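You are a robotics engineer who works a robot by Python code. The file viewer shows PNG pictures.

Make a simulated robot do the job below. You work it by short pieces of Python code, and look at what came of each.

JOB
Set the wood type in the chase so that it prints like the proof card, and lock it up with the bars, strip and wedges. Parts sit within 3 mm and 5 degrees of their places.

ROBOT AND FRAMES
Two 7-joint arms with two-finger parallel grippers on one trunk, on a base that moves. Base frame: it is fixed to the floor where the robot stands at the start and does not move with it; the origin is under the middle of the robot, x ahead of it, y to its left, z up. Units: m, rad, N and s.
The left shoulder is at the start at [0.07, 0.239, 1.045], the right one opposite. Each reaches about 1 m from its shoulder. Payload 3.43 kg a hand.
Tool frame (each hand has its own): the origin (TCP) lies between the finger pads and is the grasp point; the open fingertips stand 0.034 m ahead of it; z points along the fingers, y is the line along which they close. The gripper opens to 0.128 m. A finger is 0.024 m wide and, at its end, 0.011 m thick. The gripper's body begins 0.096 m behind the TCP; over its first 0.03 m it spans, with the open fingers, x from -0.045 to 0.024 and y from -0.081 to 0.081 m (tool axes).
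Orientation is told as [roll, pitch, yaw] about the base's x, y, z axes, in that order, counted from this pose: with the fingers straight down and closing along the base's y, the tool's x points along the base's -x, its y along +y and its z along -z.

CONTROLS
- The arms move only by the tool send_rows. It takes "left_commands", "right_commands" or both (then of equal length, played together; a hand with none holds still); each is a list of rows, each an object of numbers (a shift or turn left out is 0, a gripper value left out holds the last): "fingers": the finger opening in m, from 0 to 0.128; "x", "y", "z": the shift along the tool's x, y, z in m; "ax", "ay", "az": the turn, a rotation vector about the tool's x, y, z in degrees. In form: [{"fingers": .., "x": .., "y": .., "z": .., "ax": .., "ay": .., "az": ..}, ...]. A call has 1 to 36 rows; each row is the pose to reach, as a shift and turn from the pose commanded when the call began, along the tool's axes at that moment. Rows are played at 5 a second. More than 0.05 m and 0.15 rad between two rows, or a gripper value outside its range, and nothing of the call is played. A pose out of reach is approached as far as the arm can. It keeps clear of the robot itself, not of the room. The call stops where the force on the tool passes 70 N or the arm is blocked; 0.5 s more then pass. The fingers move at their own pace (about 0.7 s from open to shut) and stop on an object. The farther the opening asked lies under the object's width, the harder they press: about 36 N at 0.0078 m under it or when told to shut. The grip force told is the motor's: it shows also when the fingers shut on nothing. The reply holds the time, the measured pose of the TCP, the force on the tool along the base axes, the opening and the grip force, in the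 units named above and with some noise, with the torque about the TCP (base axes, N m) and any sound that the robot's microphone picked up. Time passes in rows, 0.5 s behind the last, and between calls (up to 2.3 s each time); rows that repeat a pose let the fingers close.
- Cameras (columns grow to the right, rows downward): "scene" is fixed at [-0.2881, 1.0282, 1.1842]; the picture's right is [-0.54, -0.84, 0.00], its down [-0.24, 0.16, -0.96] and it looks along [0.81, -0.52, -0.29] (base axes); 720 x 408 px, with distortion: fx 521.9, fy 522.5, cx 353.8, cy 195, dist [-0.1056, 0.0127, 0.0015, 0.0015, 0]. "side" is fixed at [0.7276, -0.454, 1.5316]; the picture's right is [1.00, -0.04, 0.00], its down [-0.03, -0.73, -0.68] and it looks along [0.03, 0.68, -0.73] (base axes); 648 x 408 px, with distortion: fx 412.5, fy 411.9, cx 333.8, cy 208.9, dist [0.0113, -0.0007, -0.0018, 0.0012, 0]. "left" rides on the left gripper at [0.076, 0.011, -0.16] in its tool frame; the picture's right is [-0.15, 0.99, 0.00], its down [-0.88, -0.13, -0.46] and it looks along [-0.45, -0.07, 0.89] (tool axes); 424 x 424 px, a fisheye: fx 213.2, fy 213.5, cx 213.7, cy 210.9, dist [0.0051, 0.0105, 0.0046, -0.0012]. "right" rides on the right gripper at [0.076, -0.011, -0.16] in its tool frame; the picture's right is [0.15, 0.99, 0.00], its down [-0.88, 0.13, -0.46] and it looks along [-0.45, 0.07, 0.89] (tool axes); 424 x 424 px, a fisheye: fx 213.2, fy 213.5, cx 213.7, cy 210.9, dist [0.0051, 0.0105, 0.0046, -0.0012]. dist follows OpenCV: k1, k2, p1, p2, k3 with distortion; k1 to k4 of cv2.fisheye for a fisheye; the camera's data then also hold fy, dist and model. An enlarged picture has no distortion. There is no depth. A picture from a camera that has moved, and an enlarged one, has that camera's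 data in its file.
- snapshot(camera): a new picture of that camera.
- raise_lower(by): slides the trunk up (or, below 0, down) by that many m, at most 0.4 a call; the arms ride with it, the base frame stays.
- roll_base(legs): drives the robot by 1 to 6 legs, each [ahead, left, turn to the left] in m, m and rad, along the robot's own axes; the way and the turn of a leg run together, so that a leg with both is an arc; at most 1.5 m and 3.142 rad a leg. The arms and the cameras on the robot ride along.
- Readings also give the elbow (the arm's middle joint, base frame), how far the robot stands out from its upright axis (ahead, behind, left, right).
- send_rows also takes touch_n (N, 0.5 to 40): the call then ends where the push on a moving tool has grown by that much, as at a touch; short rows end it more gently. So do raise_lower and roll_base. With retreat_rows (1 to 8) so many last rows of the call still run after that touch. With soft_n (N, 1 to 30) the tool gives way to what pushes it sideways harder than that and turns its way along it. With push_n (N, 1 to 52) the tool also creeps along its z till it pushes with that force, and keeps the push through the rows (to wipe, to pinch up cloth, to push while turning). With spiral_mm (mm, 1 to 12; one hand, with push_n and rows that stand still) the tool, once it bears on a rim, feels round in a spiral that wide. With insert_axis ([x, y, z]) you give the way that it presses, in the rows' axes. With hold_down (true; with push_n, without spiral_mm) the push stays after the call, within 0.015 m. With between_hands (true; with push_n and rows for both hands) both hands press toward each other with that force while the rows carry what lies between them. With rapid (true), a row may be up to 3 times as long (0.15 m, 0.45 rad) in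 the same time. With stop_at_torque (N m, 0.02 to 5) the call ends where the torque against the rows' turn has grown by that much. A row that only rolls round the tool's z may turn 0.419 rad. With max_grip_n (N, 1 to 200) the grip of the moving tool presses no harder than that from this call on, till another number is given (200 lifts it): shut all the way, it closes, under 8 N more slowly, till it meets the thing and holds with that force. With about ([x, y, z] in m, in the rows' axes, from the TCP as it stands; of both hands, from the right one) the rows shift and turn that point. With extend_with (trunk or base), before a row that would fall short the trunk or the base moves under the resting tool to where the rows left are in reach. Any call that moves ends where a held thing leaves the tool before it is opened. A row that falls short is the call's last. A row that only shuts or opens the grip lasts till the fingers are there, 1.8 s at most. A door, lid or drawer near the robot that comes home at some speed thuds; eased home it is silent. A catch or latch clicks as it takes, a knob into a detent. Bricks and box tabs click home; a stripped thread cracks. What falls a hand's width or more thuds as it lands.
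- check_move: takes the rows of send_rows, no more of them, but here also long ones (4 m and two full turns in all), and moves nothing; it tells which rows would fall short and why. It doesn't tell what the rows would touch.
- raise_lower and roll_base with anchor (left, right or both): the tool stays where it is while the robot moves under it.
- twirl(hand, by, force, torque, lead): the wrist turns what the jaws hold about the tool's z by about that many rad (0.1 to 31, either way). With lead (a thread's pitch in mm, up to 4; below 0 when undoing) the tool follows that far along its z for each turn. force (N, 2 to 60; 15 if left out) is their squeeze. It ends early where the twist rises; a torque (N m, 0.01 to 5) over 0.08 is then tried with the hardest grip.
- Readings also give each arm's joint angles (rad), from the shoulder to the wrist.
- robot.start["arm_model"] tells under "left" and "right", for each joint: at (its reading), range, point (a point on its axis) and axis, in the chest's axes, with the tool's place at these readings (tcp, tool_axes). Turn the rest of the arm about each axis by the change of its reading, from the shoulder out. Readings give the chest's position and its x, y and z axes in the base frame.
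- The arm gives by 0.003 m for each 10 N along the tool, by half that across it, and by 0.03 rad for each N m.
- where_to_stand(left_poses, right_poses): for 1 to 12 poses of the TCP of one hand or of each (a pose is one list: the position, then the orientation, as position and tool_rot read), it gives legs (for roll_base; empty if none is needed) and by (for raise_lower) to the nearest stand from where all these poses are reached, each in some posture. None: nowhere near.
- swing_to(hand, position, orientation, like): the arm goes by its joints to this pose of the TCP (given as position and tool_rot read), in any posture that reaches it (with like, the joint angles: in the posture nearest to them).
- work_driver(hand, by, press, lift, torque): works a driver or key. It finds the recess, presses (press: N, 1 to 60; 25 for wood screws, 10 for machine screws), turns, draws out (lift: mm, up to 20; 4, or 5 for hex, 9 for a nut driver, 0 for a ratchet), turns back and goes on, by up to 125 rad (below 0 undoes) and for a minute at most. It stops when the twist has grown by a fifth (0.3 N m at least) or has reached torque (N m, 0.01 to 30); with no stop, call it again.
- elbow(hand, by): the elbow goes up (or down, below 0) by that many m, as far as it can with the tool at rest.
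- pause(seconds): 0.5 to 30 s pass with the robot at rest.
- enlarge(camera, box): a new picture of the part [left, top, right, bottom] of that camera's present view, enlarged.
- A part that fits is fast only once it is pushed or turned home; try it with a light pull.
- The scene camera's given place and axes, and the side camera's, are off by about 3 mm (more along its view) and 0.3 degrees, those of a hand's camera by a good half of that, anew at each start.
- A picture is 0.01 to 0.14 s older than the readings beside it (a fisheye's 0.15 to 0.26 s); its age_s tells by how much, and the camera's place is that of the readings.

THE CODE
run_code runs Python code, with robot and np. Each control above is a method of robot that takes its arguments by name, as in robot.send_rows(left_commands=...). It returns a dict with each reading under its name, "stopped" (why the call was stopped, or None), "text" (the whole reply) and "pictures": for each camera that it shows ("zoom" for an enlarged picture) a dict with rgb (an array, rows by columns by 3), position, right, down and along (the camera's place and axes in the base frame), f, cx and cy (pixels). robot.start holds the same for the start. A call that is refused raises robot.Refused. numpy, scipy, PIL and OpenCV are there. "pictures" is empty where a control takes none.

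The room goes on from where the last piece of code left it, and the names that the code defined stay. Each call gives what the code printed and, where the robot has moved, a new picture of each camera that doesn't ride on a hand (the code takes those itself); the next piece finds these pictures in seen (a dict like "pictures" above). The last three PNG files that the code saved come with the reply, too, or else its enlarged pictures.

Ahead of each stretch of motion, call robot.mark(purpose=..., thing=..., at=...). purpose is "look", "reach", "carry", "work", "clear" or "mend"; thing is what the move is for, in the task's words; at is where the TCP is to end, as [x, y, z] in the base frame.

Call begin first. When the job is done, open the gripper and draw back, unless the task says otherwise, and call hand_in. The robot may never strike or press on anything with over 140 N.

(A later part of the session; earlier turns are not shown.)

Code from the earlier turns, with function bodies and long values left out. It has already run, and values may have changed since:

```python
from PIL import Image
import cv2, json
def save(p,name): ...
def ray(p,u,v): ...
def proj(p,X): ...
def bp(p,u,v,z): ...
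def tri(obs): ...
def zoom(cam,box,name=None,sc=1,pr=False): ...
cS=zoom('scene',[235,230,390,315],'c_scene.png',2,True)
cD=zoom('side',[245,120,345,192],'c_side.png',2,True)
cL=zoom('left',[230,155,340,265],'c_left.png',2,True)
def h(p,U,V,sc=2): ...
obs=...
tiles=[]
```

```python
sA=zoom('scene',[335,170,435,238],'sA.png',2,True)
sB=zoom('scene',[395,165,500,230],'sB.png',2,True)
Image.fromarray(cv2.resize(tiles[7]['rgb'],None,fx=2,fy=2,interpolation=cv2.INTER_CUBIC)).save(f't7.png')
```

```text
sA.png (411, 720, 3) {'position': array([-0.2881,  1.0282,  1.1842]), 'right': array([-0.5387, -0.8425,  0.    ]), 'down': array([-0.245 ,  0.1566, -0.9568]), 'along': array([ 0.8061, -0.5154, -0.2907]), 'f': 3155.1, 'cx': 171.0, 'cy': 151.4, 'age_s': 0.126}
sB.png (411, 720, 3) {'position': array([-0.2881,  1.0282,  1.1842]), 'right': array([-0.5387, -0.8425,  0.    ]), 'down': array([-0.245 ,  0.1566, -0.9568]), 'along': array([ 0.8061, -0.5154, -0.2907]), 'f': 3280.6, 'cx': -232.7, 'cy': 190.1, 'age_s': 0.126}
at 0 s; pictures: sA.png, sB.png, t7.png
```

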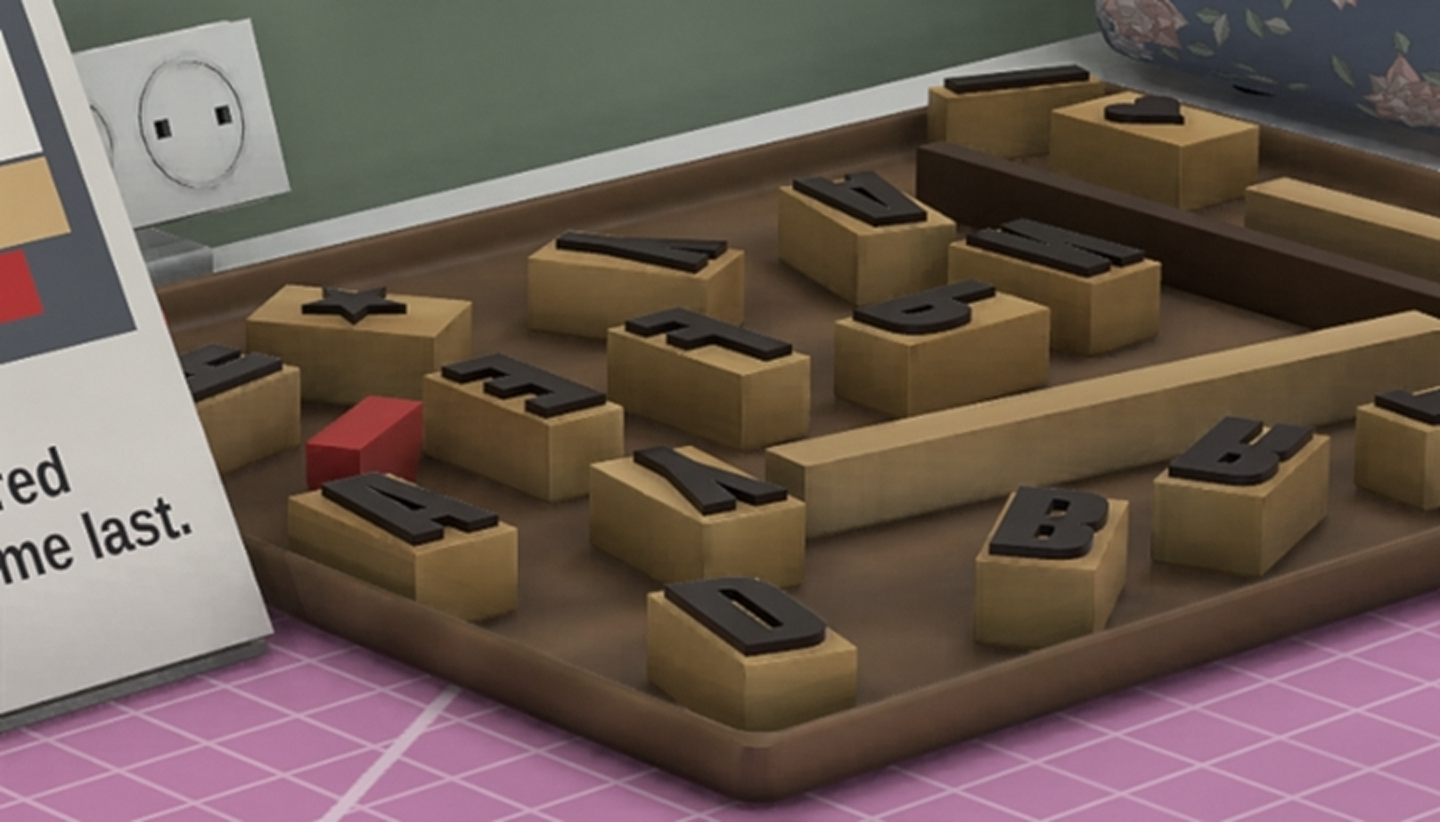

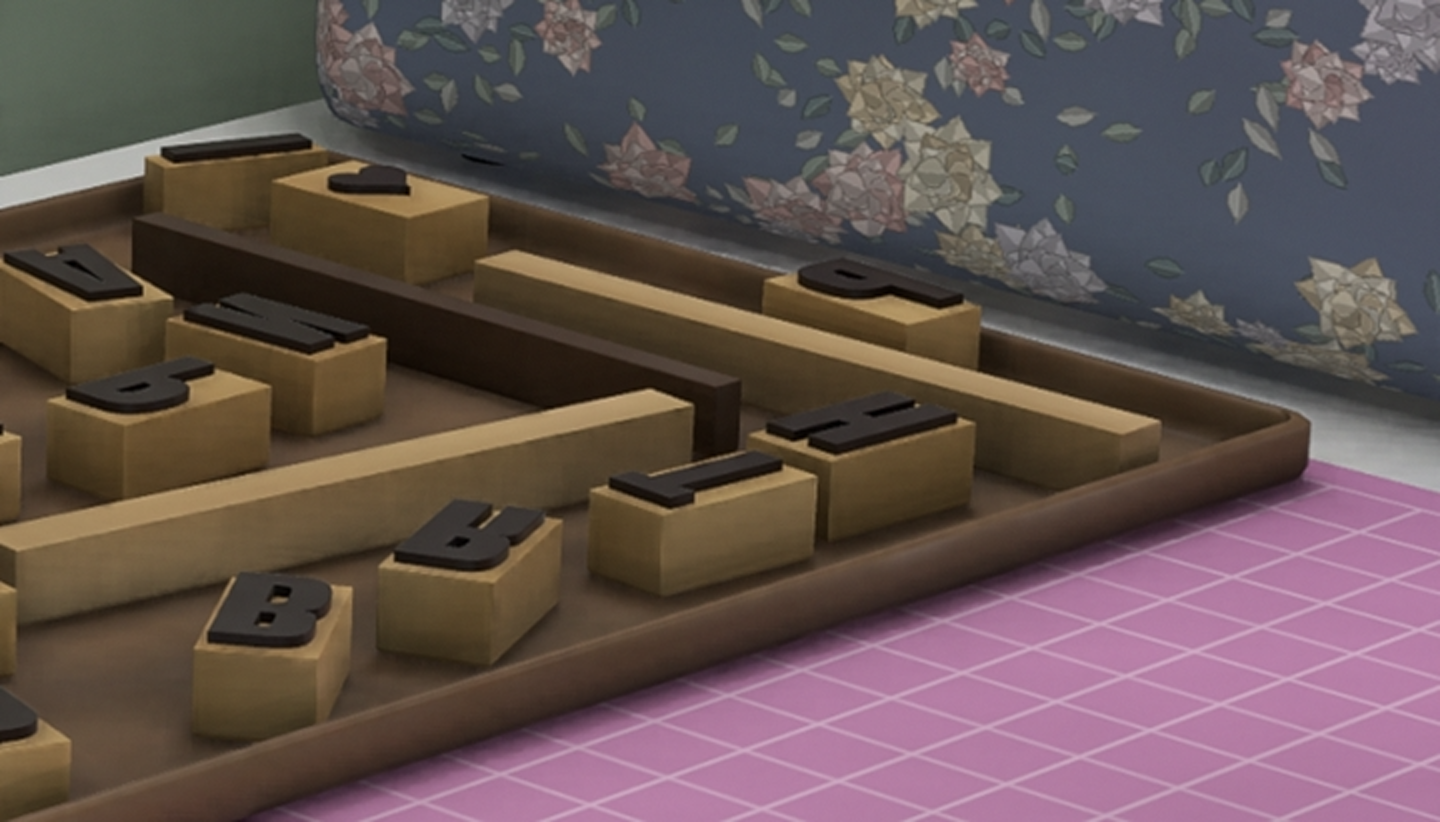

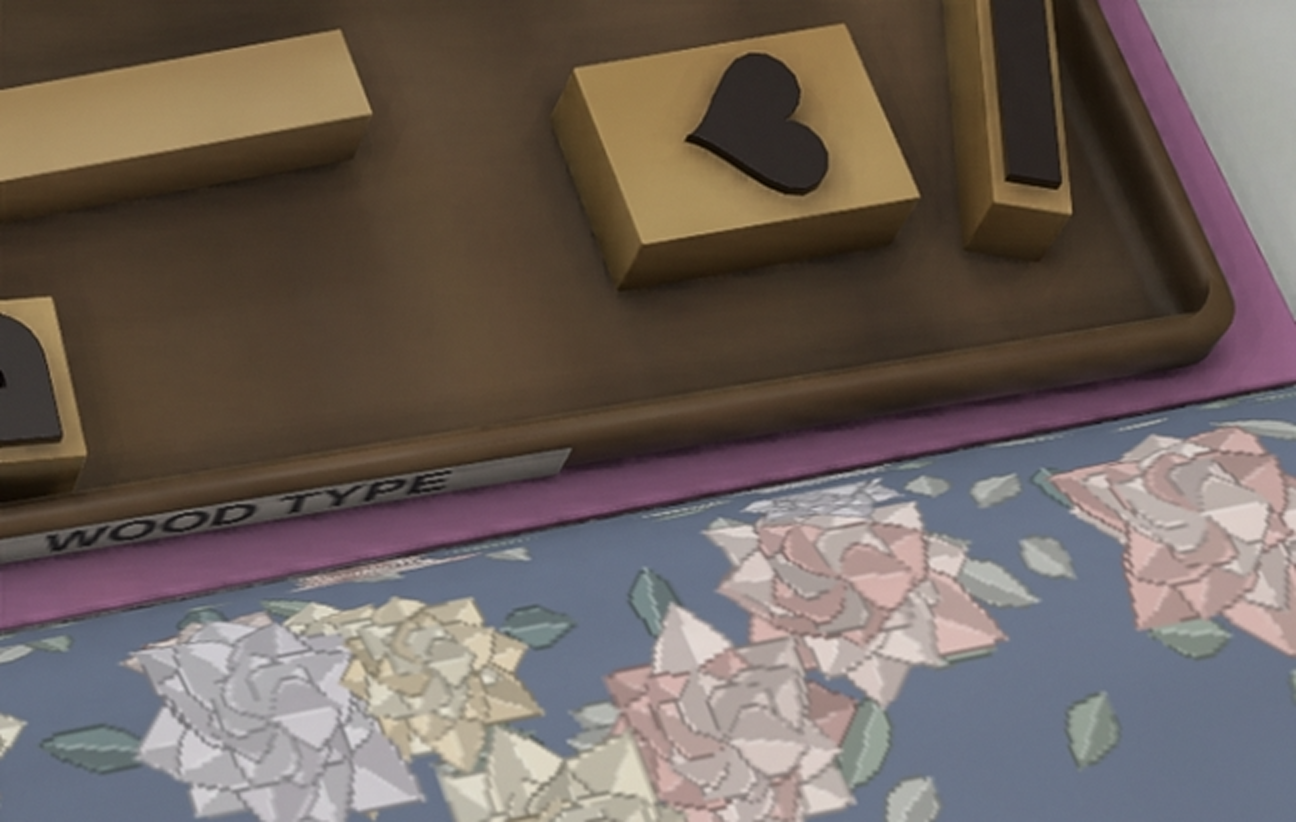

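```python
T=tiles
pairs=[(h(sA,647,594),h(T[0],395,279)),(h(sA,748,657),h(T[0],169,254)),(h(sA,857,646),h(T[0],151,346)),
(h(sA,289,495),h(T[0],835,163)),(h(sA,416,548),h(T[0],612,179)),(h(sA,517,526),h(T[0],622,274)),
(h(sA,591,465),h(T[0],787,411)),(h(sA,705,523),h(T[0],552,408)),(h(sA,805,503),h(T[0],553,510)),
(h(sA,976,556),h(T[0],307,548)),(h(sA,1098,569),h(T[0],215,622)),(h(sA,1129,500),h(T[0],385,760)),
(h(sA,1052,111),h(T[5],845,385)),(h(sA,1182,146),h(T[5],575,430)),(h(sA,1258,125),h(T[5],641,605)),
(h(sA,930,88),h(T[5],1047,307)),(h(sA,248,322),h(T[1],549,370)),(h(sA,471,301),h(T[1],512,581)),
(h(sB,590,490),h(T[2],479,485)),(h(sB,663,512),h(T[2],352,494)),(h(sB,816,474),h(T[2],380,731)),
(h(sB,831,458),h(T[4],301,121)),(h(sB,975,422),h(T[4],340,379)),
(h(sB,908,323),h(T[4],778,620)),(h(sB,980,306),h(T[4],805,779)),
]
for pr_ in pairs:
    X,r=tri(pr_);print(X.round(4),r)
print('bars')
pairs2=[(h(sA,767,449),h(T[0],764,580)),(h(sA,805,465),h(T[0],686,583)),(h(sB,693,404),h(T[4],610,152)),(h(sB,653,389),h(T[4],698,149)),
(h(sB,1120,434),h(T[4],222,533)),(h(sB,1160,422),h(T[4],240,622)),(h(sB,476,260),h(T[5],340,391)),(h(sB,515,250),h(T[5],372,475)),
(h(sB,133,219),h(T[5],737,126)),(h(sB,159,212),h(T[5],755,174)),(h(sB,716,388),h(T[4],666,224)),(h(sB,741,381),h(T[4],679,273)),
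(h(sA,308,441),h(T[0],974,229)),(h(sA,362,449),h(T[0],926,259)),(h(sA,372,396),h(T[0],1096,338)),(h(sA,423,402),h(T[0],1049,368)),
]
for pr_ in pairs2:
    X,r=tri(pr_);print(X.round(4),r)
print('bottoms')
for pr_ in [(h(sA,803,585),h(T[0],553,566)),(h(sB,813,553),h(T[2],380,781)),(h(sB,971,503),h(T[4],337,427)),(h(sB,559,600),h(T[2],399,450))]:
    X,r=tri(pr_);print(X.round(4),r)
```

```text
[0.7821 0.2634 0.7175] [0.0008 0.0008]
[0.733  0.2715 0.7194] [0.0011 0.0011]
[0.7284 0.2458 0.7183] [0.001 0.001]
[0.8825 0.2938 0.7176] [0.0007 0.0007]
[0.8325 0.2909 0.7183] [0.0013 0.0013]
[0.8325 0.2631 0.7182] [0.0017 0.0017]
[0.8637 0.2221 0.7175] [0.0006 0.0006]
[0.8136 0.2249 0.7179] [0.0008 0.0008]
[0.8119 0.1974 0.7179] [0.0013 0.0013]
[0.7597 0.1887 0.7188] [0.0012 0.0012]
[0.7398 0.1702 0.7183] [0.0009 0.0009]
[0.7729 0.134  0.7184] [0.001 0.001]
[ 1.0527 -0.0679  0.7176] [0.0011 0.0011]
[ 1.0034 -0.0743  0.7179] [0.0012 0.0012]
[ 1.0073 -0.1056  0.7182] [0.0018 0.0018]
[ 1.0924 -0.055   0.7174] [0.0009 0.0009]
[1.0073 0.228  0.7165] [0.0002 0.0002]
[0.9887 0.1719 0.7171] [0.0012 0.0012]
[0.7971 0.0435 0.7183] [0.0011 0.0011]
[0.7732 0.0423 0.7191] [0.0014 0.0014]
[ 0.7755 -0.0073  0.7191] [0.0016 0.0016]
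[ 0.7821 -0.0181  0.7194] [0.0015 0.0015]
[ 0.7855 -0.0675  0.7192] [0.0014 0.0014]
[ 0.8557 -0.1133  0.7191] [0.0013 0.0013]
[ 0.8569 -0.1397  0.719 ] [0.0017 0.0017]
bars
[0.8541 0.1779 0.7162] [0.0007 0.0007]
[0.8381 0.178  0.7164] [0.0012 0.0012]
[ 0.8374 -0.0253  0.7171] [0.0015 0.0015]
[ 0.8529 -0.0257  0.717 ] [0.001 0.001]
[ 0.7635 -0.0936  0.7176] [0.0015 0.0015]
[ 0.7657 -0.1091  0.7174] [0.0015 0.0015]
[ 0.9645 -0.0649  0.7168] [0.0012 0.0012]
[ 0.9669 -0.0803  0.7166] [0.0013 0.0013]
[ 1.0479 -0.0165  0.7157] [0.001 0.001]
[ 1.0487 -0.0261  0.7159] [0.0013 0.0013]
[ 0.8456 -0.0398  0.7168] [0.0012 0.0012]
[ 0.8469 -0.0492  0.7167] [0.0012 0.0012]
[0.9104 0.2711 0.7191] [0.0005 0.0005]
[0.8988 0.2632 0.7188] [0.0007 0.0007]
[0.9326 0.2387 0.7187] [0.0006 0.0006]
[0.9214 0.231  0.7187] [0.0009 0.0009]
bottoms
[0.8124 0.1976 0.6981] [0.0008 0.0008]
[ 0.7756 -0.0073  0.6999] [0.0011 0.0011]
[ 0.7853 -0.0673  0.6991] [0.0009 0.0009]
[0.7837 0.0636 0.699 ] [0.001 0.001]
at 0 s; pictures: none, as the robot has not moved
```

```python
def grab(cam,boxes): return [zoom(cam,b) for b in boxes]
def grid_boxes(x0,y0,x1,y1,w,hh,ov=0.25):
    nx=max(1,int(np.ceil((x1-x0-w)/(w*(1-ov))))+1); ny=max(1,int(np.ceil((y1-y0-hh)/(hh*(1-ov))))+1)
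    return [[x,y,x+w,y+hh] for y in np.linspace(y0,max(y0,y1-hh),ny) for x in np.linspace(x0,max(x0,x1-w),nx)]
def rectify(tl,org,ex,ey,W,H,res):
    # pixel (c,r) -> org+ex*c*res+ey*r*res
    c,r=np.meshgrid(np.arange(W),np.arange(H))
    X=np.asarray(org)+c[...,None]*res*np.asarray(ex)+r[...,None]*res*np.asarray(ey)
    out=np.zeros((H,W,3),np.uint8); best=np.zeros((H,W))
    for p in tl:
        uv=proj(p,X).astype(np.float32); hh,ww=p['rgb'].shape[:2]
        m=np.minimum(np.minimum(uv[...,0],ww-1-uv[...,0]),np.minimum(uv[...,1],hh-1-uv[...,1]))
        m[((X-p['position'])@p['along'])<0.01]=-1
        im=cv2.remap(np.ascontiguousarray(p['rgb']),uv[...,0],uv[...,1],cv2.INTER_LINEAR)
        k=m>best; out[k]=im[k]; best[k]=m[k]
    return out
TS={}
TS['side']=grab('side',grid_boxes(235,105,525,408,108,68))
TS['scene']=grab('scene',grid_boxes(145,165,555,340,120,68))
TS['left']=grab('left',grid_boxes(40,125,370,280,100,100))
TS['right']=grab('right',grid_boxes(165,160,415,280,100,100))
ims=[rectify(TS[c],[1.15,0.76,0.696],[0,-1,0],[-1,0,0],1000,700,0.001) for c in ('side','scene','left','right')]
Image.fromarray(np.vstack([np.hstack(ims[:2]),np.hstack(ims[2:])])).save('rect.png')
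```

```text
at 0 s; pictures: rect.png
```

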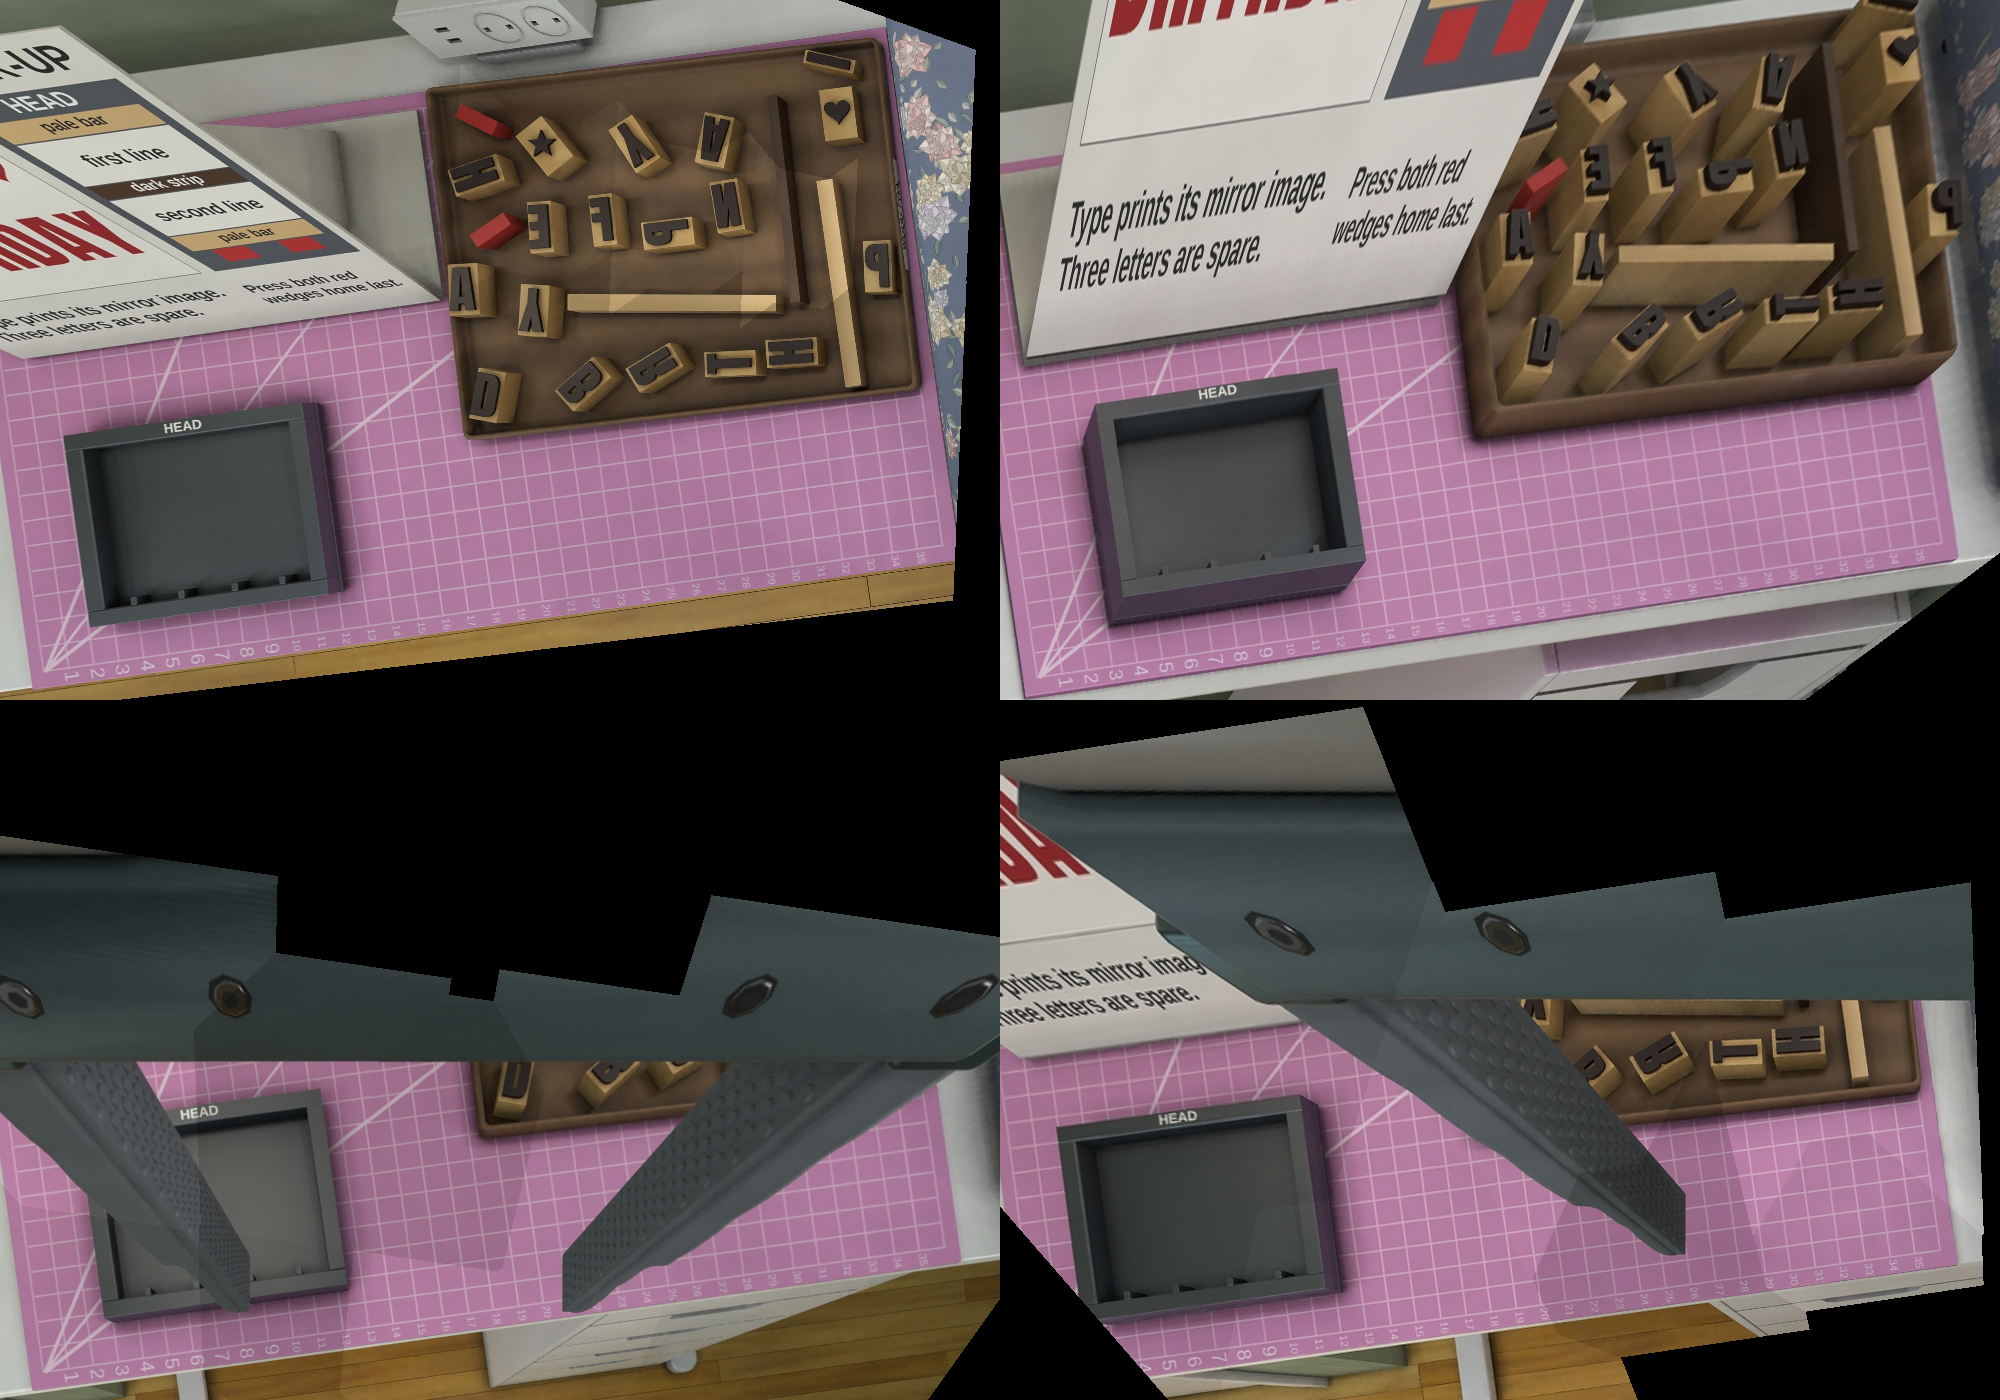

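```python
from scipy.spatial.transform import Rotation as Ro
from scipy.optimize import least_squares
from scipy import ndimage as ndi
MAT=dict(o=np.array([0.479,0.714,0.696]),a=np.radians(7.0),s=0.0252)
def mat_axes(a): return np.array([np.sin(a),-np.cos(a),0]),np.array([np.cos(a),np.sin(a),0])
def mat_pt(i,j,M=None):
    M=M or MAT; ei,ej=mat_axes(M['a']); return M['o']+ei*i*M['s']+ej*j*M.get('s2',M['s'])
def find_grid(tl,M=None,srch=0.007,imax=36,jmax=23):
    M=M or MAT; ei,ej=mat_axes(M['a']); res=0.00025; n=48; out=[]
    for i in range(1,imax):
      for j in range(1,jmax):
        X=mat_pt(i,j,M); bestp=None;bm=0
        for p in tl:
            if (X-p['position'])@p['along']<0.02: continue
            cs=proj(p,np.array([X+ei*a*0.012+ej*b*0.012 for a in(-1,1) for b in (-1,1)])); hh,ww=p['rgb'].shape[:2]
            m=min(cs[:,0].min(),ww-1-cs[:,0].max(),cs[:,1].min(),hh-1-cs[:,1].max())
            if m>bm: bm=m;bestp=p
        if bestp is None: continue
        ok=True
        for it in range(2):
            im=rectify([bestp],X-ei*n*res-ej*n*res,ei,ej,2*n+1,2*n+1,res).astype(float)
            pink=(im[...,0]>im[...,1]+12)&(im[...,2]>im[...,1]+8)&(im[...,0]>100)
            if pink.mean()<0.97: ok=False;break
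            g=im[...,1]; d=[]
            for ax in (0,1):
                pr=np.median(g,axis=ax); pr=ndi.gaussian_filter1d(pr,2.0)-ndi.gaussian_filter1d(pr,10)
                w=int(srch/res); k=n-w+np.argmax(pr[n-w:n+w+1])
                if pr[k]<2.5 or abs(k-n)>=w: ok=False;break
                d.append(k-n+0.5*(pr[k-1]-pr[k+1])/(pr[k-1]-2*pr[k]+pr[k+1]))
            if not ok: break
            X=X+ei*d[0]*res+ej*d[1]*res
        if ok: out.append((i,j,X,bestp))
    return out
G={c:find_grid(TS[c]) for c in TS}
for c in G:
    A=np.array([[1,i,j] for i,j,X,p in G[c]]);Y=np.array([X[:2] for i,j,X,p in G[c]])
    co=np.linalg.lstsq(A,Y,rcond=None)[0]; r=Y-A@co
    print(c,len(A),co.round(5).tolist(),np.linalg.norm(co[1:],axis=1).round(5),r.std(0).round(5),abs(r).max().round(4))
```

```text
side 36 [[0.47879, 0.71659], [0.0035, -0.02497], [0.02506, 0.00351]] [0.02521 0.0253 ] [0.00012 0.00013] 0.0004
scene 3 [[0.47444, 0.71105], [0.00353, -0.02216], [0.02491, 0.00179]] [0.02244 0.02498] [0. 0.] 0.0
left 55 [[0.47805, 0.71696], [0.00347, -0.02499], [0.02505, 0.00346]] [0.02523 0.02529] [0.00017 0.00018] 0.0004
right 57 [[0.47673, 0.71902], [0.00343, -0.02497], [0.02501, 0.00333]] [0.02521 0.02523] [0.00018 0.00022] 0.0005
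at 0 s; pictures: none, as the robot has not moved
```

```python
MAT=dict(o=np.array([0.478,0.717,0.696]),a=np.radians(7.93),s=0.02524)
G={c:find_grid(TS[c],srch=0.009) for c in TS}
for c in G:
    A=np.array([[1,i,j] for i,j,X,p in G[c]]);Y=np.array([X[:2] for i,j,X,p in G[c]])
    co=np.linalg.lstsq(A,Y,rcond=None)[0]; r=Y-A@co
    print(c,len(A),co.round(5).tolist(),np.linalg.norm(co[1:],axis=1).round(5),r.std(0).round(5),abs(r).max().round(4))
def camname(p):
    for c in TS:
        if np.linalg.norm(TS[c][0]['position']-p['position'])<0.005: return c
cams=list(TS)
# feature observations: (cam, dir)
feats=[o for k,o in obs.items() if len(o)>1]+[list(x) for x in pairs+pairs2]
FO=[[(camname(p),ray(p,u,v)[1],p['position']) for p,u,v in f] for f in feats]
GO={c:(np.array([[i,j] for i,j,X,p in G[c]]),np.array([(X-p['position'])/np.linalg.norm(X-p['position']) for i,j,X,p in G[c]]),np.array([p['position'] for i,j,X,p in G[c]])) for c in G}
X0=np.array([tri(f)[0] for f in feats])
def resid(x):
    R={c:Ro.from_rotvec(x[6*k:6*k+3]).as_matrix() for k,c in enumerate(cams)}; t={c:x[6*k+3:6*k+6] for k,c in enumerate(cams)}
    m=x[24:30]; M=dict(o=m[:3],a=m[3],s=m[4],s2=m[5]); r=[]
    ei,ej=mat_axes(M['a'])
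    for k,c in enumerate(cams):
        fixed=c in('side','scene')
        r+=list(x[6*k:6*k+3]/(0.003 if fixed else 0.003)); r+=list(x[6*k+3:6*k+6]/(0.003 if fixed else 0.0015))
        ij,d,o=GO[c]; P=M['o']+ij[:,:1]*M['s']*ei+ij[:,1:]*M['s2']*ej
        v=P-(o+t[c]); v/=np.linalg.norm(v,axis=1)[:,None]
        r+=list((np.cross(v,d@R[c].T)/(0.0004 if fixed else 0.001)).ravel())
    P=x[30:].reshape(-1,3)
    for f,Xp in zip(FO,P):
        for c,d,o in f:
            v=Xp-(o+t[c]); v/=np.linalg.norm(v); r+=list(np.cross(v,R[c]@d)/(0.0004 if c in('side','scene') else 0.001))
    return np.array(r)
x0=np.r_[np.zeros(24),MAT['o'],MAT['a'],MAT['s'],MAT['s'],X0.ravel()]
sol=least_squares(resid,x0,loss='soft_l1',x_scale=0.001)
x=sol.x; print(sol.cost,len(sol.fun),sol.fun.std())
for k,c in enumerate(cams): print(c,np.degrees(x[6*k:6*k+3]).round(3),(x[6*k+3:6*k+6]*1000).round(2))
print(x[24:30],np.degrees(x[27]))
print(x[30:].reshape(-1,3).round(4))
```

```text
side 187 [[0.47879, 0.71654], [0.0035, -0.02495], [0.02506, 0.0035]] [0.02519 0.02531] [0.00015 0.00021] 0.0005
scene 161 [[0.47249, 0.72363], [0.00375, -0.02508], [0.02477, 0.00371]] [0.02536 0.02504] [0.00024 0.00061] 0.0015
left 108 [[0.47803, 0.71715], [0.00347, -0.02501], [0.02506, 0.00348]] [0.02525 0.0253 ] [0.00018 0.00027] 0.0006
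right 132 [[0.477, 0.71858], [0.00341, -0.02495], [0.025, 0.00342]] [0.02519 0.02523] [0.00021 0.00035] 0.0012
69.42068323255913 2106 0.26636472025654745
side [ 0.041 -0.005 -0.054] [-1.51 -0.24  0.03]
scene [ 0.269 -0.228 -0.196] [ 0.23 -1.77  0.3 ]
left [ 0.074 -0.103  0.052] [-0.55  1.26 -1.08]
right [-0.098 -0.18   0.068] [ 0.94 -0.56  0.94]
[0.4781029  0.71913733 0.6952533  0.13828335 0.02524228 0.02534272] 7.9230521542630905
[[ 0.5276  0.6473  0.714 ]
 [ 0.5596  0.4145  0.7136]
 [ 0.7469  0.4404  0.714 ]
 [ 0.7149  0.6736  0.7137]
 [ 0.5453  0.6344  0.7132]
 [ 0.5736  0.4318  0.7135]
 [ 0.7287  0.4535  0.7133]
 [ 0.701   0.6557  0.7135]
 [ 0.5594  0.4142  0.6979]
 [ 0.7807  0.2616  0.7195]
 [ 0.7317  0.2698  0.7212]
 [ 0.727   0.2443  0.72  ]
 [ 0.8809  0.2915  0.7201]
 [ 0.8309  0.2887  0.7206]
 [ 0.8307  0.2608  0.7203]
 [ 0.862   0.2201  0.7197]
 [ 0.8121  0.2231  0.7199]
 [ 0.8102  0.1956  0.7198]
 [ 0.7581  0.1872  0.7204]
 [ 0.7382  0.1689  0.7198]
 [ 0.7712  0.1326  0.7199]
 [ 1.0499 -0.0697  0.7196]
 [ 1.0008 -0.0759  0.7196]
 [ 1.0044 -0.1073  0.7196]
 [ 1.0896 -0.0568  0.7197]
 [ 1.0054  0.2256  0.7194]
 [ 0.9865  0.1695  0.7195]
 [ 0.7952  0.0423  0.7194]
 [ 0.7712  0.0411  0.7201]
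 [ 0.7734 -0.0083  0.7198]
 [ 0.78   -0.0191  0.7202]
 [ 0.7833 -0.0684  0.7197]
 [ 0.8534 -0.1143  0.7198]
 [ 0.8544 -0.1408  0.7195]
 [ 0.8524  0.1761  0.7182]
 [ 0.8364  0.1762  0.7183]
 [ 0.8352 -0.0265  0.7181]
 [ 0.8509 -0.0268  0.7182]
 [ 0.7613 -0.0943  0.7179]
 [ 0.7634 -0.1098  0.7177]
 [ 0.9621 -0.0664  0.7183]
 [ 0.9644 -0.0818  0.718 ]
 [ 1.0453 -0.0183  0.7178]
 [ 1.046  -0.028   0.7179]
 [ 0.8435 -0.0409  0.7178]
 [ 0.8447 -0.0503  0.7177]
 [ 0.9087  0.2688  0.7217]
 [ 0.8972  0.2609  0.7213]
 [ 0.9308  0.2365  0.7213]
 [ 0.9196  0.2288  0.7211]]
at 0 s; pictures: none, as the robot has not moved
```

```python
COR={c:(Ro.from_rotvec(x[6*k:6*k+3]).as_matrix(),x[6*k+3:6*k+6].copy()) for k,c in enumerate(cams)}
MAT=dict(o=x[24:27].copy(),a=x[27],s=x[28],s2=x[29])
def cor(p,c):
    R,t=COR[c]; q=dict(p)
    for k in('right','down','along'): q[k]=R@p[k]
    q['position']=p['position']+t; return q
Tc=[cor(p,'side') for p in tiles]; cDc=cor(cD,'side'); cSc=cor(cS,'scene'); sAc=cor(sA,'scene'); sBc=cor(sB,'scene')
def P(p,U,V,z): return bp(*h(p,U,V),z)
def fitrect(pts):
    # pts: 4 corners in order; first edge = long edge from foot to head
    p=np.array(pts)[:,:2]; c=p.mean(0)
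    e1=((p[1]-p[0])+(p[2]-p[3]))/2; e2=((p[3]-p[0])+(p[2]-p[1]))/2
    L=np.linalg.norm(e1);W=np.linalg.norm(e2); sg=np.sign(e1[0]*e2[1]-e1[1]*e2[0])
    d=e1*L+sg*np.array([e2[1],-e2[0]])*W
    sk=np.degrees(np.arcsin(e1@e2/L/W))
    return dict(c=c,a=np.degrees(np.arctan2(d[1],d[0])),L=L,W=W,skew=sk)
ZB=0.7198
# corners: foot, head, head, foot (direction foot->head of the letter)
raw={
'D':(0,[(169,254),(395,279),(381,371),(151,346)]),
'A1':(0,[(612,179),(835,163),(857,257),(622,274)]),
'Y1':(0,[(787,411),(552,408),(553,510),(793,513)]),
'B':(0,[(477,684),(307,548),(215,622),(385,760)]),
'E':(0,[(931,439),(1161,420),(1186,503),(946,523)]),
'F':(1,[(102,672),(336,643),(370,731),(127,764)]),
'H1':(1,[(236,182),(343,339),(453,303),(344,149)]),
'star':(1,[(512,581),(666,457),(549,370),(396,491)]),
'R':(2,[(514,330),(368,155),(257,217),(402,398)]),
'T':(2,[(512,722),(479,485),(352,494),(380,731)]),
'P1':(2,[(1161,404),(1089,192),(958,210),(1025,424)]),
'Y2':(3,[(547,45),(371,164),(471,258),(649,138)]),
'A2':(3,[(749,443),(484,408),(483,540),(756,576)]),
'N':(3,[(141,524),(391,477),(443,600),(186,649)]),
'H2':(4,[(493,363),(448,106),(301,121),(340,379)]),
'P2':(4,[(778,620),(1071,595),(1104,754),(805,779)]),
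'heart':(5,[(575,430),(845,385),(920,558),(641,605)]),
'I':(5,[(994,563),(971,297),(1047,307),(1071,575)]),
}
PC={}
for k,(t,cs) in raw.items(): PC[k]=fitrect([P(Tc[t],u,v,ZB) for u,v in cs])
zb=0.7180
PC['bar1']=fitrect([P(Tc[4],610,152,zb),P(Tc[0],686,583,zb),P(Tc[0],764,580,zb),P(Tc[4],698,149,zb)])
PC['bar2']=fitrect([P(Tc[4],222,533,zb),P(Tc[5],340,391,zb),P(Tc[5],372,475,zb),P(Tc[4],240,622,zb)])
PC['strip']=fitrect([P(Tc[4],666,224,zb),P(Tc[5],737,126,zb),P(Tc[5],755,174,zb),P(Tc[4],679,273,zb)])
zw=0.7214
PC['w1']=fitrect([P(Tc[0],u,v,zw) for u,v in [(1096,338),(974,229),(926,259),(1049,368)]])
PC['w2']=fitrect([P(Tc[1],u,v,zw) for u,v in [(596,308),(641,184),(582,166),(533,291)]])
for k,v in PC.items(): print(k,v['c'].round(4),round(v['a'],1),round(v['L']*1000,1),round(v['W']*1000,1),round(v['skew'],1))
def height(p,top,bot,z):
    A=P(p,*top,z); o,d=ray(*h(p,*bot)); s=(A[:2]-o[:2])@d[:2]/(d[:2]@d[:2]); return round((z-(o+s*d)[2])*1000,1)
print('block',height(sAc,(805,503),(803,585),ZB),height(sBc,(816,474),(813,553),ZB),height(sBc,(663,512),(661,596),ZB),height(Tc[2],(402,398),(399,450),ZB),height(Tc[3],(471,258),(455,311),ZB),height(Tc[1],(512,581),(499,636),ZB))
print('bar',height(Tc[4],(610,152),(604,197),zb),height(Tc[4],(679,273),(671,318),zb),height(Tc[5],(755,174),(733,220),zb),height(Tc[5],(372,475),(353,519),zb))
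zc=0.7135
print('wall',height(cSc,(853,130),(853,172),zc),height(cSc,(525,630),(526,686),zc),height(cSc,(525,630),(526,699),zc))
print(fitrect([P(cDc,u,v,zc) for u,v in [(288,177),(837,115),(949,586),(341,660)]]))
print(fitrect([P(cSc,u,v,zc) for u,v in [(541,582),(163,346),(853,130),(1258,315)]]))
print(fitrect([P(cDc,u,v,zc) for u,v in [(229,147),(885,75),(1022,616),(281,709)]]))
print(fitrect([P(cSc,u,v,zc) for u,v in [(525,630),(69,343),(862,95),(1354,318)]]))
for u,v in [(1043,424),(1075,403)]: print(P(Tc[0],u,v,0.7))
for u,v in [(1049,368),(1096,338)]: print(P(Tc[0],u,v,zw))
for u,v in [(527,350),(572,364)]: print(P(Tc[1],u,v,0.7))
for u,v in [(533,291),(596,308)]: print(P(Tc[1],u,v,zw))
a=zoom('side',[383,207,410,232],'w1.png',2);b=zoom('side',[422,205,447,229],'w2.png',2);rb=zoom('side',[258,132,285,180],'ribs.png',2)
```

```text
D [0.7539 0.2529] -10.5 50.1 26.7 0.9
A1 [0.8561 0.2762] 2.6 51.2 28.2 -1.8
Y1 [0.8362 0.2078] 176.5 50.2 27.9 0.6
B [0.7647 0.16  ] 132.3 49.2 27.0 -0.7
E [0.9171 0.2013] 3.3 50.5 22.8 -1.4
F [0.9239 0.1408] 6.4 49.8 22.8 -0.5
H1 [0.9678 0.264 ] -71.2 49.1 27.2 -0.8
star [0.9959 0.1973] 38.9 50.1 31.7 0.6
R [0.7805 0.0904] 121.3 49.7 26.8 -0.7
T [0.7843 0.0168] 92.4 49.8 24.1 0.4
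P1 [0.9108 0.0774] 96.7 49.7 26.8 -0.2
Y2 [0.9982 0.1101] -146.7 49.3 27.8 0.1
A2 [1.0018 0.0321] 168.5 49.7 29.0 0.5
N [0.9377 0.0197] 9.3 49.6 26.7 -0.3
H2 [ 0.795  -0.0428] 93.9 49.6 26.8 0.0
P2 [ 0.8788 -0.1266] 2.2 49.8 26.8 -0.7
heart [ 1.0272 -0.0886] 7.0 49.7 31.8 -0.6
I [ 1.0778 -0.0798] 77.3 49.8 12.9 1.3
bar1 [0.8438 0.0749] 89.6 202.9 16.1 0.4
bar2 [ 0.8628 -0.088 ] 8.0 202.9 15.7 -0.1
strip [ 0.9449 -0.0344] 6.4 202.7 9.6 -0.9
w1 [0.9141 0.2487] 124.4 39.3 14.2 -1.1
w2 [1.0212 0.2619] 63.7 40.2 13.5 -1.6
block 20.0 19.3 20.2 18.5 18.4 18.5
bar 16.9 17.2 17.0 17.3
wall 11.8 12.8 15.8
{'c': array([0.63709487, 0.54344289]), 'a': np.float64(7.89485497966336), 'L': np.float64(0.15691178612584863), 'W': np.float64(0.2040459709717885), 'skew': np.float64(-0.16945604749330392)}
{'c': array([0.63696501, 0.54399654]), 'a': np.float64(7.831306129219704), 'L': np.float64(0.15657411641217164), 'W': np.float64(0.204139241481909), 'skew': np.float64(-0.06789349784035788)}
{'c': array([0.63728564, 0.54434453]), 'a': np.float64(7.876753217067073), 'L': np.float64(0.18936670096658023), 'W': np.float64(0.2358544572932386), 'skew': np.float64(-0.2197058178383254)}
{'c': array([0.63762124, 0.54344189]), 'a': np.float64(7.922583766261647), 'L': np.float64(0.18949594353675211), 'W': np.float64(0.23565488112586253), 'skew': np.float64(0.03471144357163748)}
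[0.9208659  0.23058375 0.7       ]
[0.92874404 0.23622658 0.7       ]
[0.91943239 0.22844815 0.7214    ]
[0.93082285 0.23646626 0.7214    ]
[1.00855351 0.24807373 0.7       ]
[1.01763125 0.24362466 0.7       ]
[1.00594286 0.24668076 0.7214    ]
[1.01858345 0.24123461 0.7214    ]
at 0 s; pictures: w1.png, w2.png, ribs.png
```

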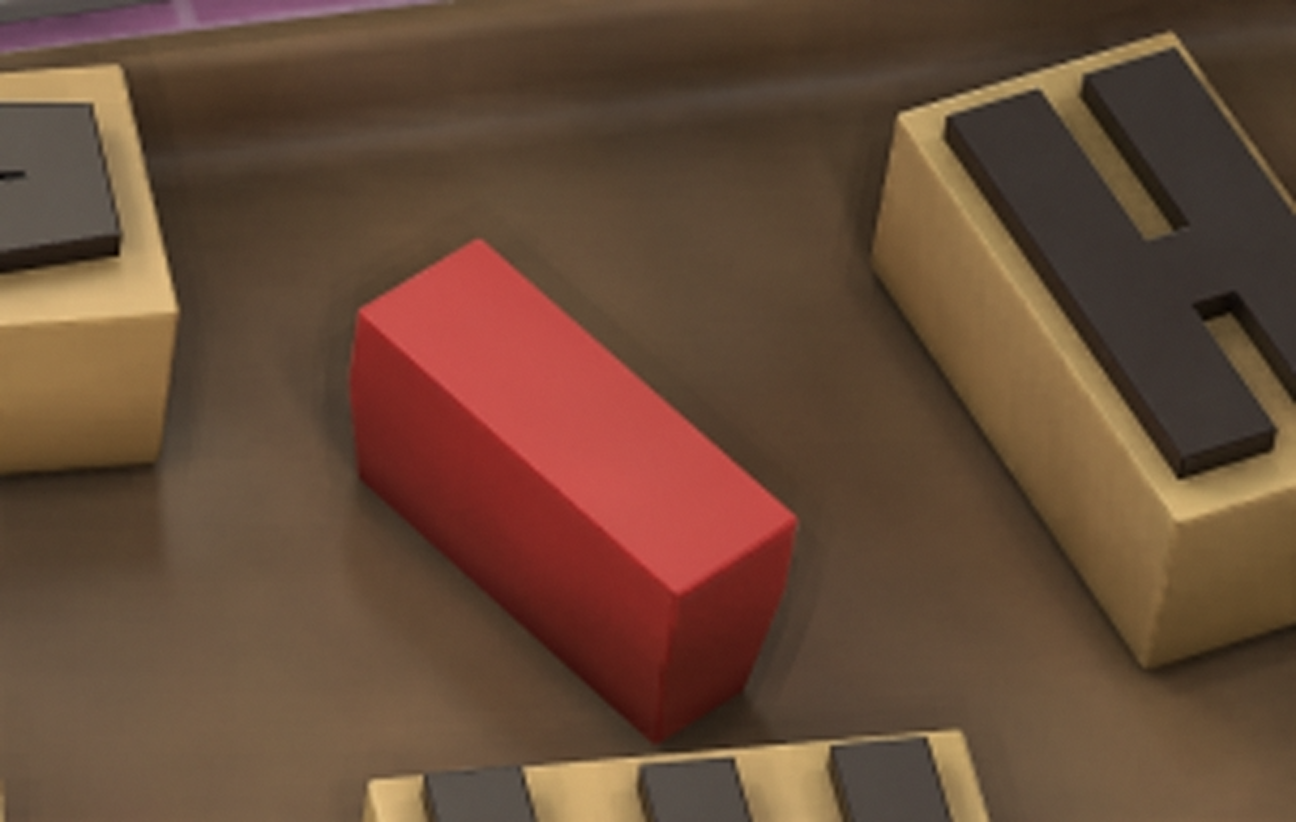

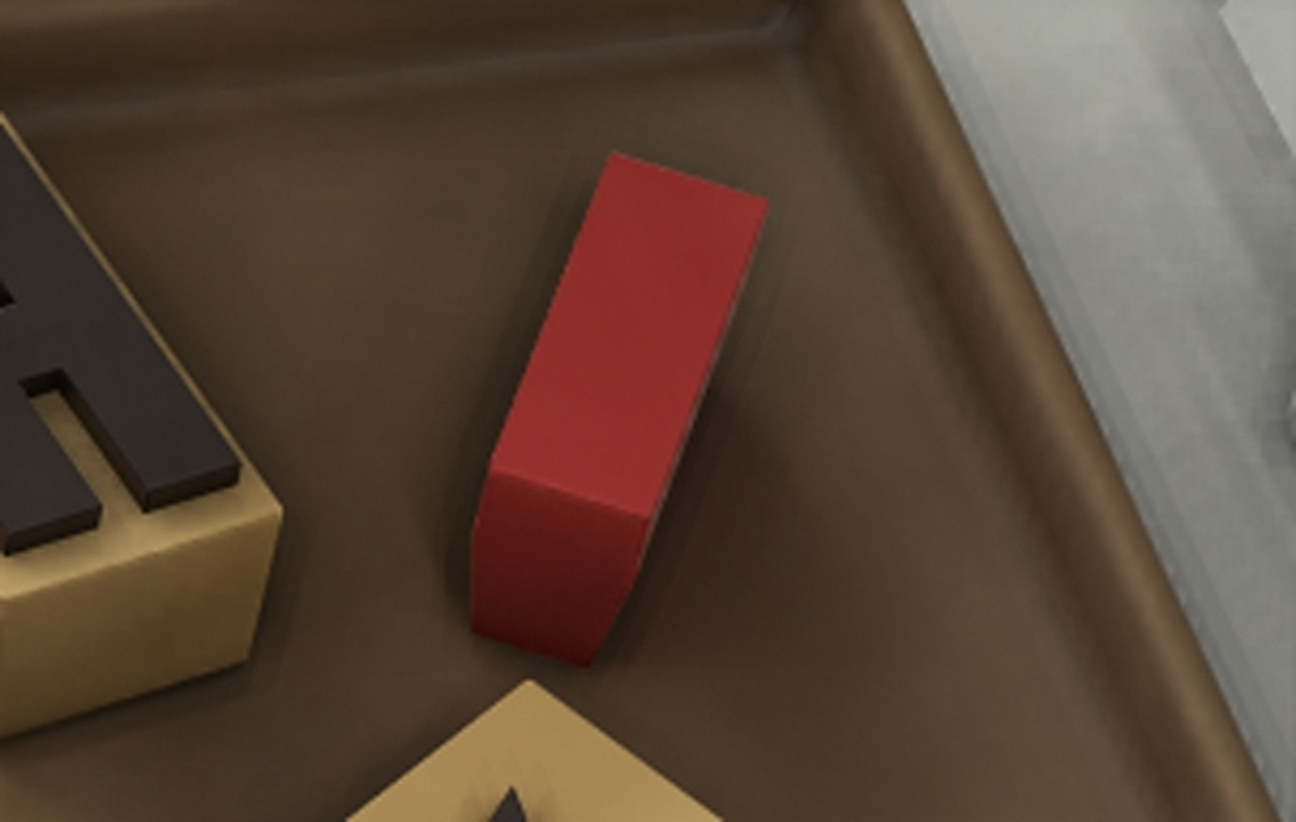

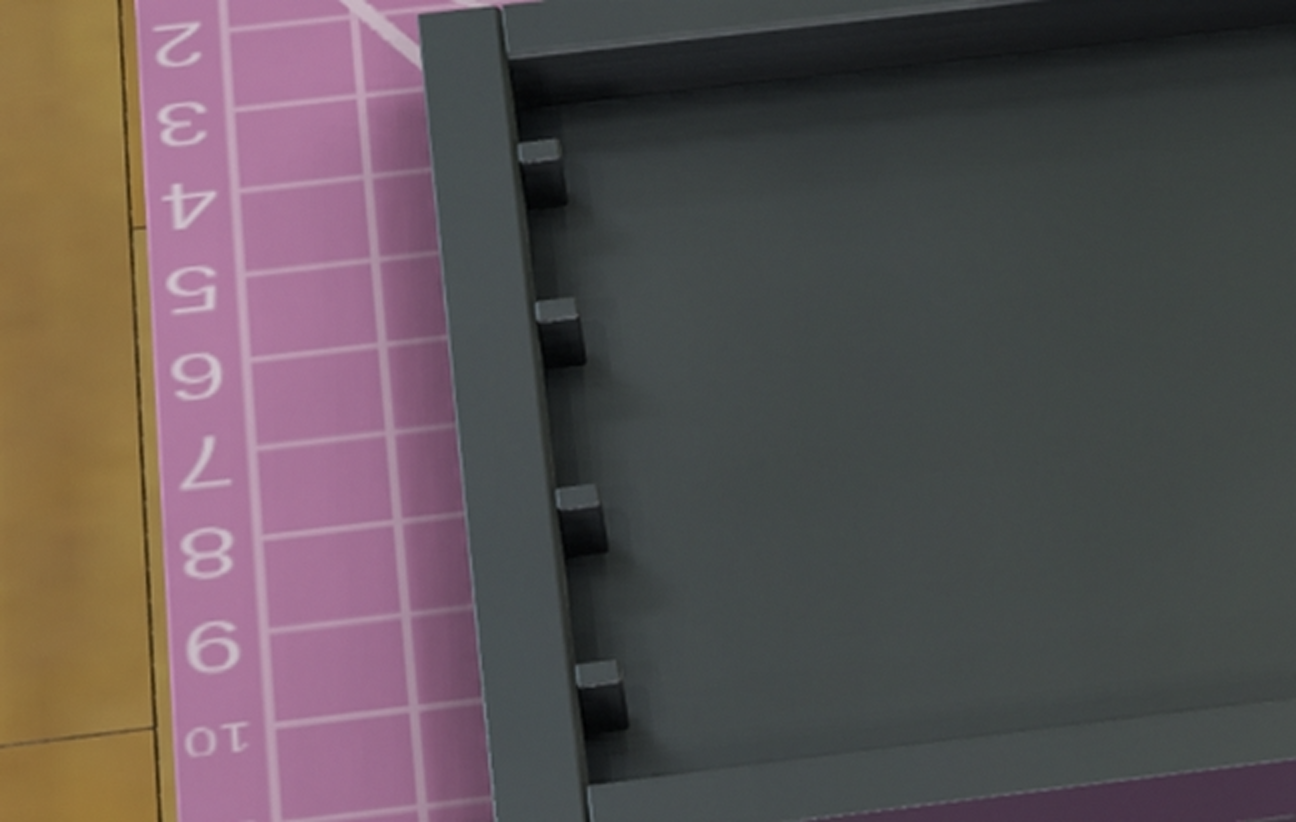

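```python
PC['D']['a']+=180; PC['star']['a']-=180
SD=[cor(p,'side') for p in TS['side']]+Tc
def dirv(a): a=np.radians(a); return np.array([np.cos(a),np.sin(a),0])
def faceview(tl,pc,z,res=0.00015,W=260,H=420,box=True):
    up=dirv(pc['a']); rt=dirv(pc['a']-90); c=np.r_[pc['c'],z]
    im=rectify(tl,c+up*H/2*res-rt*W/2*res,rt,-up,W,H,res)
    if box:
        cv2.rectangle(im,(int(W/2-pc['W']/2/res),int(H/2-pc['L']/2/res)),(int(W/2+pc['W']/2/res),int(H/2+pc['L']/2/res)),(0,255,0),1)
        cv2.line(im,(0,H//2),(W,H//2),(0,255,255),1)
    return im
l1=['heart','Y2','P2','P1','A2','H1','star','N']; l2=['Y1','A1','D','H2','T','R','I','B']
Image.fromarray(np.vstack([np.hstack([faceview(SD,PC[k],ZB+0.003) for k in l]) for l in (l1,l2)])).save('faces.png')
CH=dict(c=np.array([0.6371,0.5437]),a=7.87,L=0.1568,W=0.2041)
def chase_uv(X):
    d=np.asarray(X)[:2]-CH['c']; return np.array([CH['L']/2-d@dirv(CH['a'])[:2], d@dirv(CH['a']+90)[:2]])
rbc=cor(rb,'side')
for cs in [[(520,146),(558,140),(561,160),(523,165)],[(536,302),(575,297),(578,318),(539,324)],[(556,489),(596,484),(599,507),(559,512)],[(576,665),(617,660),(621,685),(580,690)]]:
    print([(chase_uv(P(rbc,u,v,zc))*1000).round(1) for u,v in cs])
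print(tri([h(cSc,624,533),h(rbc,558,140)]),tri([h(cSc,984,401),h(rbc,596,484)]),tri([h(cSc,1140,343),h(rbc,617,660)]))
o1=zoom('side',[330,20,648,260],'o1.png',2); o2=zoom('scene',[150,0,600,280],'o2.png',2)
```

```text
[array([156.8,  74.8]), array([149.7,  75.3]), array([149.5,  69.2]), array([156.6,  69. ])]
[array([156.9,  28.4]), array([149.8,  28.6]), array([149.7,  22.5]), array([156.8,  22. ])]
[array([157. , -24.4]), array([149.9, -24.3]), array([149.9, -30.6]), array([156.9, -30.7])]
[array([156.8, -71.5]), array([149.8, -71.5]), array([149.6, -78.1]), array([156.6, -78.1])]
(array([0.55617555, 0.60925025, 0.71309661]), array([0.0001, 0.0001])) (array([0.56957659, 0.51039545, 0.7131536 ]), array([0.0001, 0.0001])) (array([0.57620202, 0.46356663, 0.71320565]), array([0.0001, 0.0001]))
at 0 s; pictures: o1.png, o2.png
```

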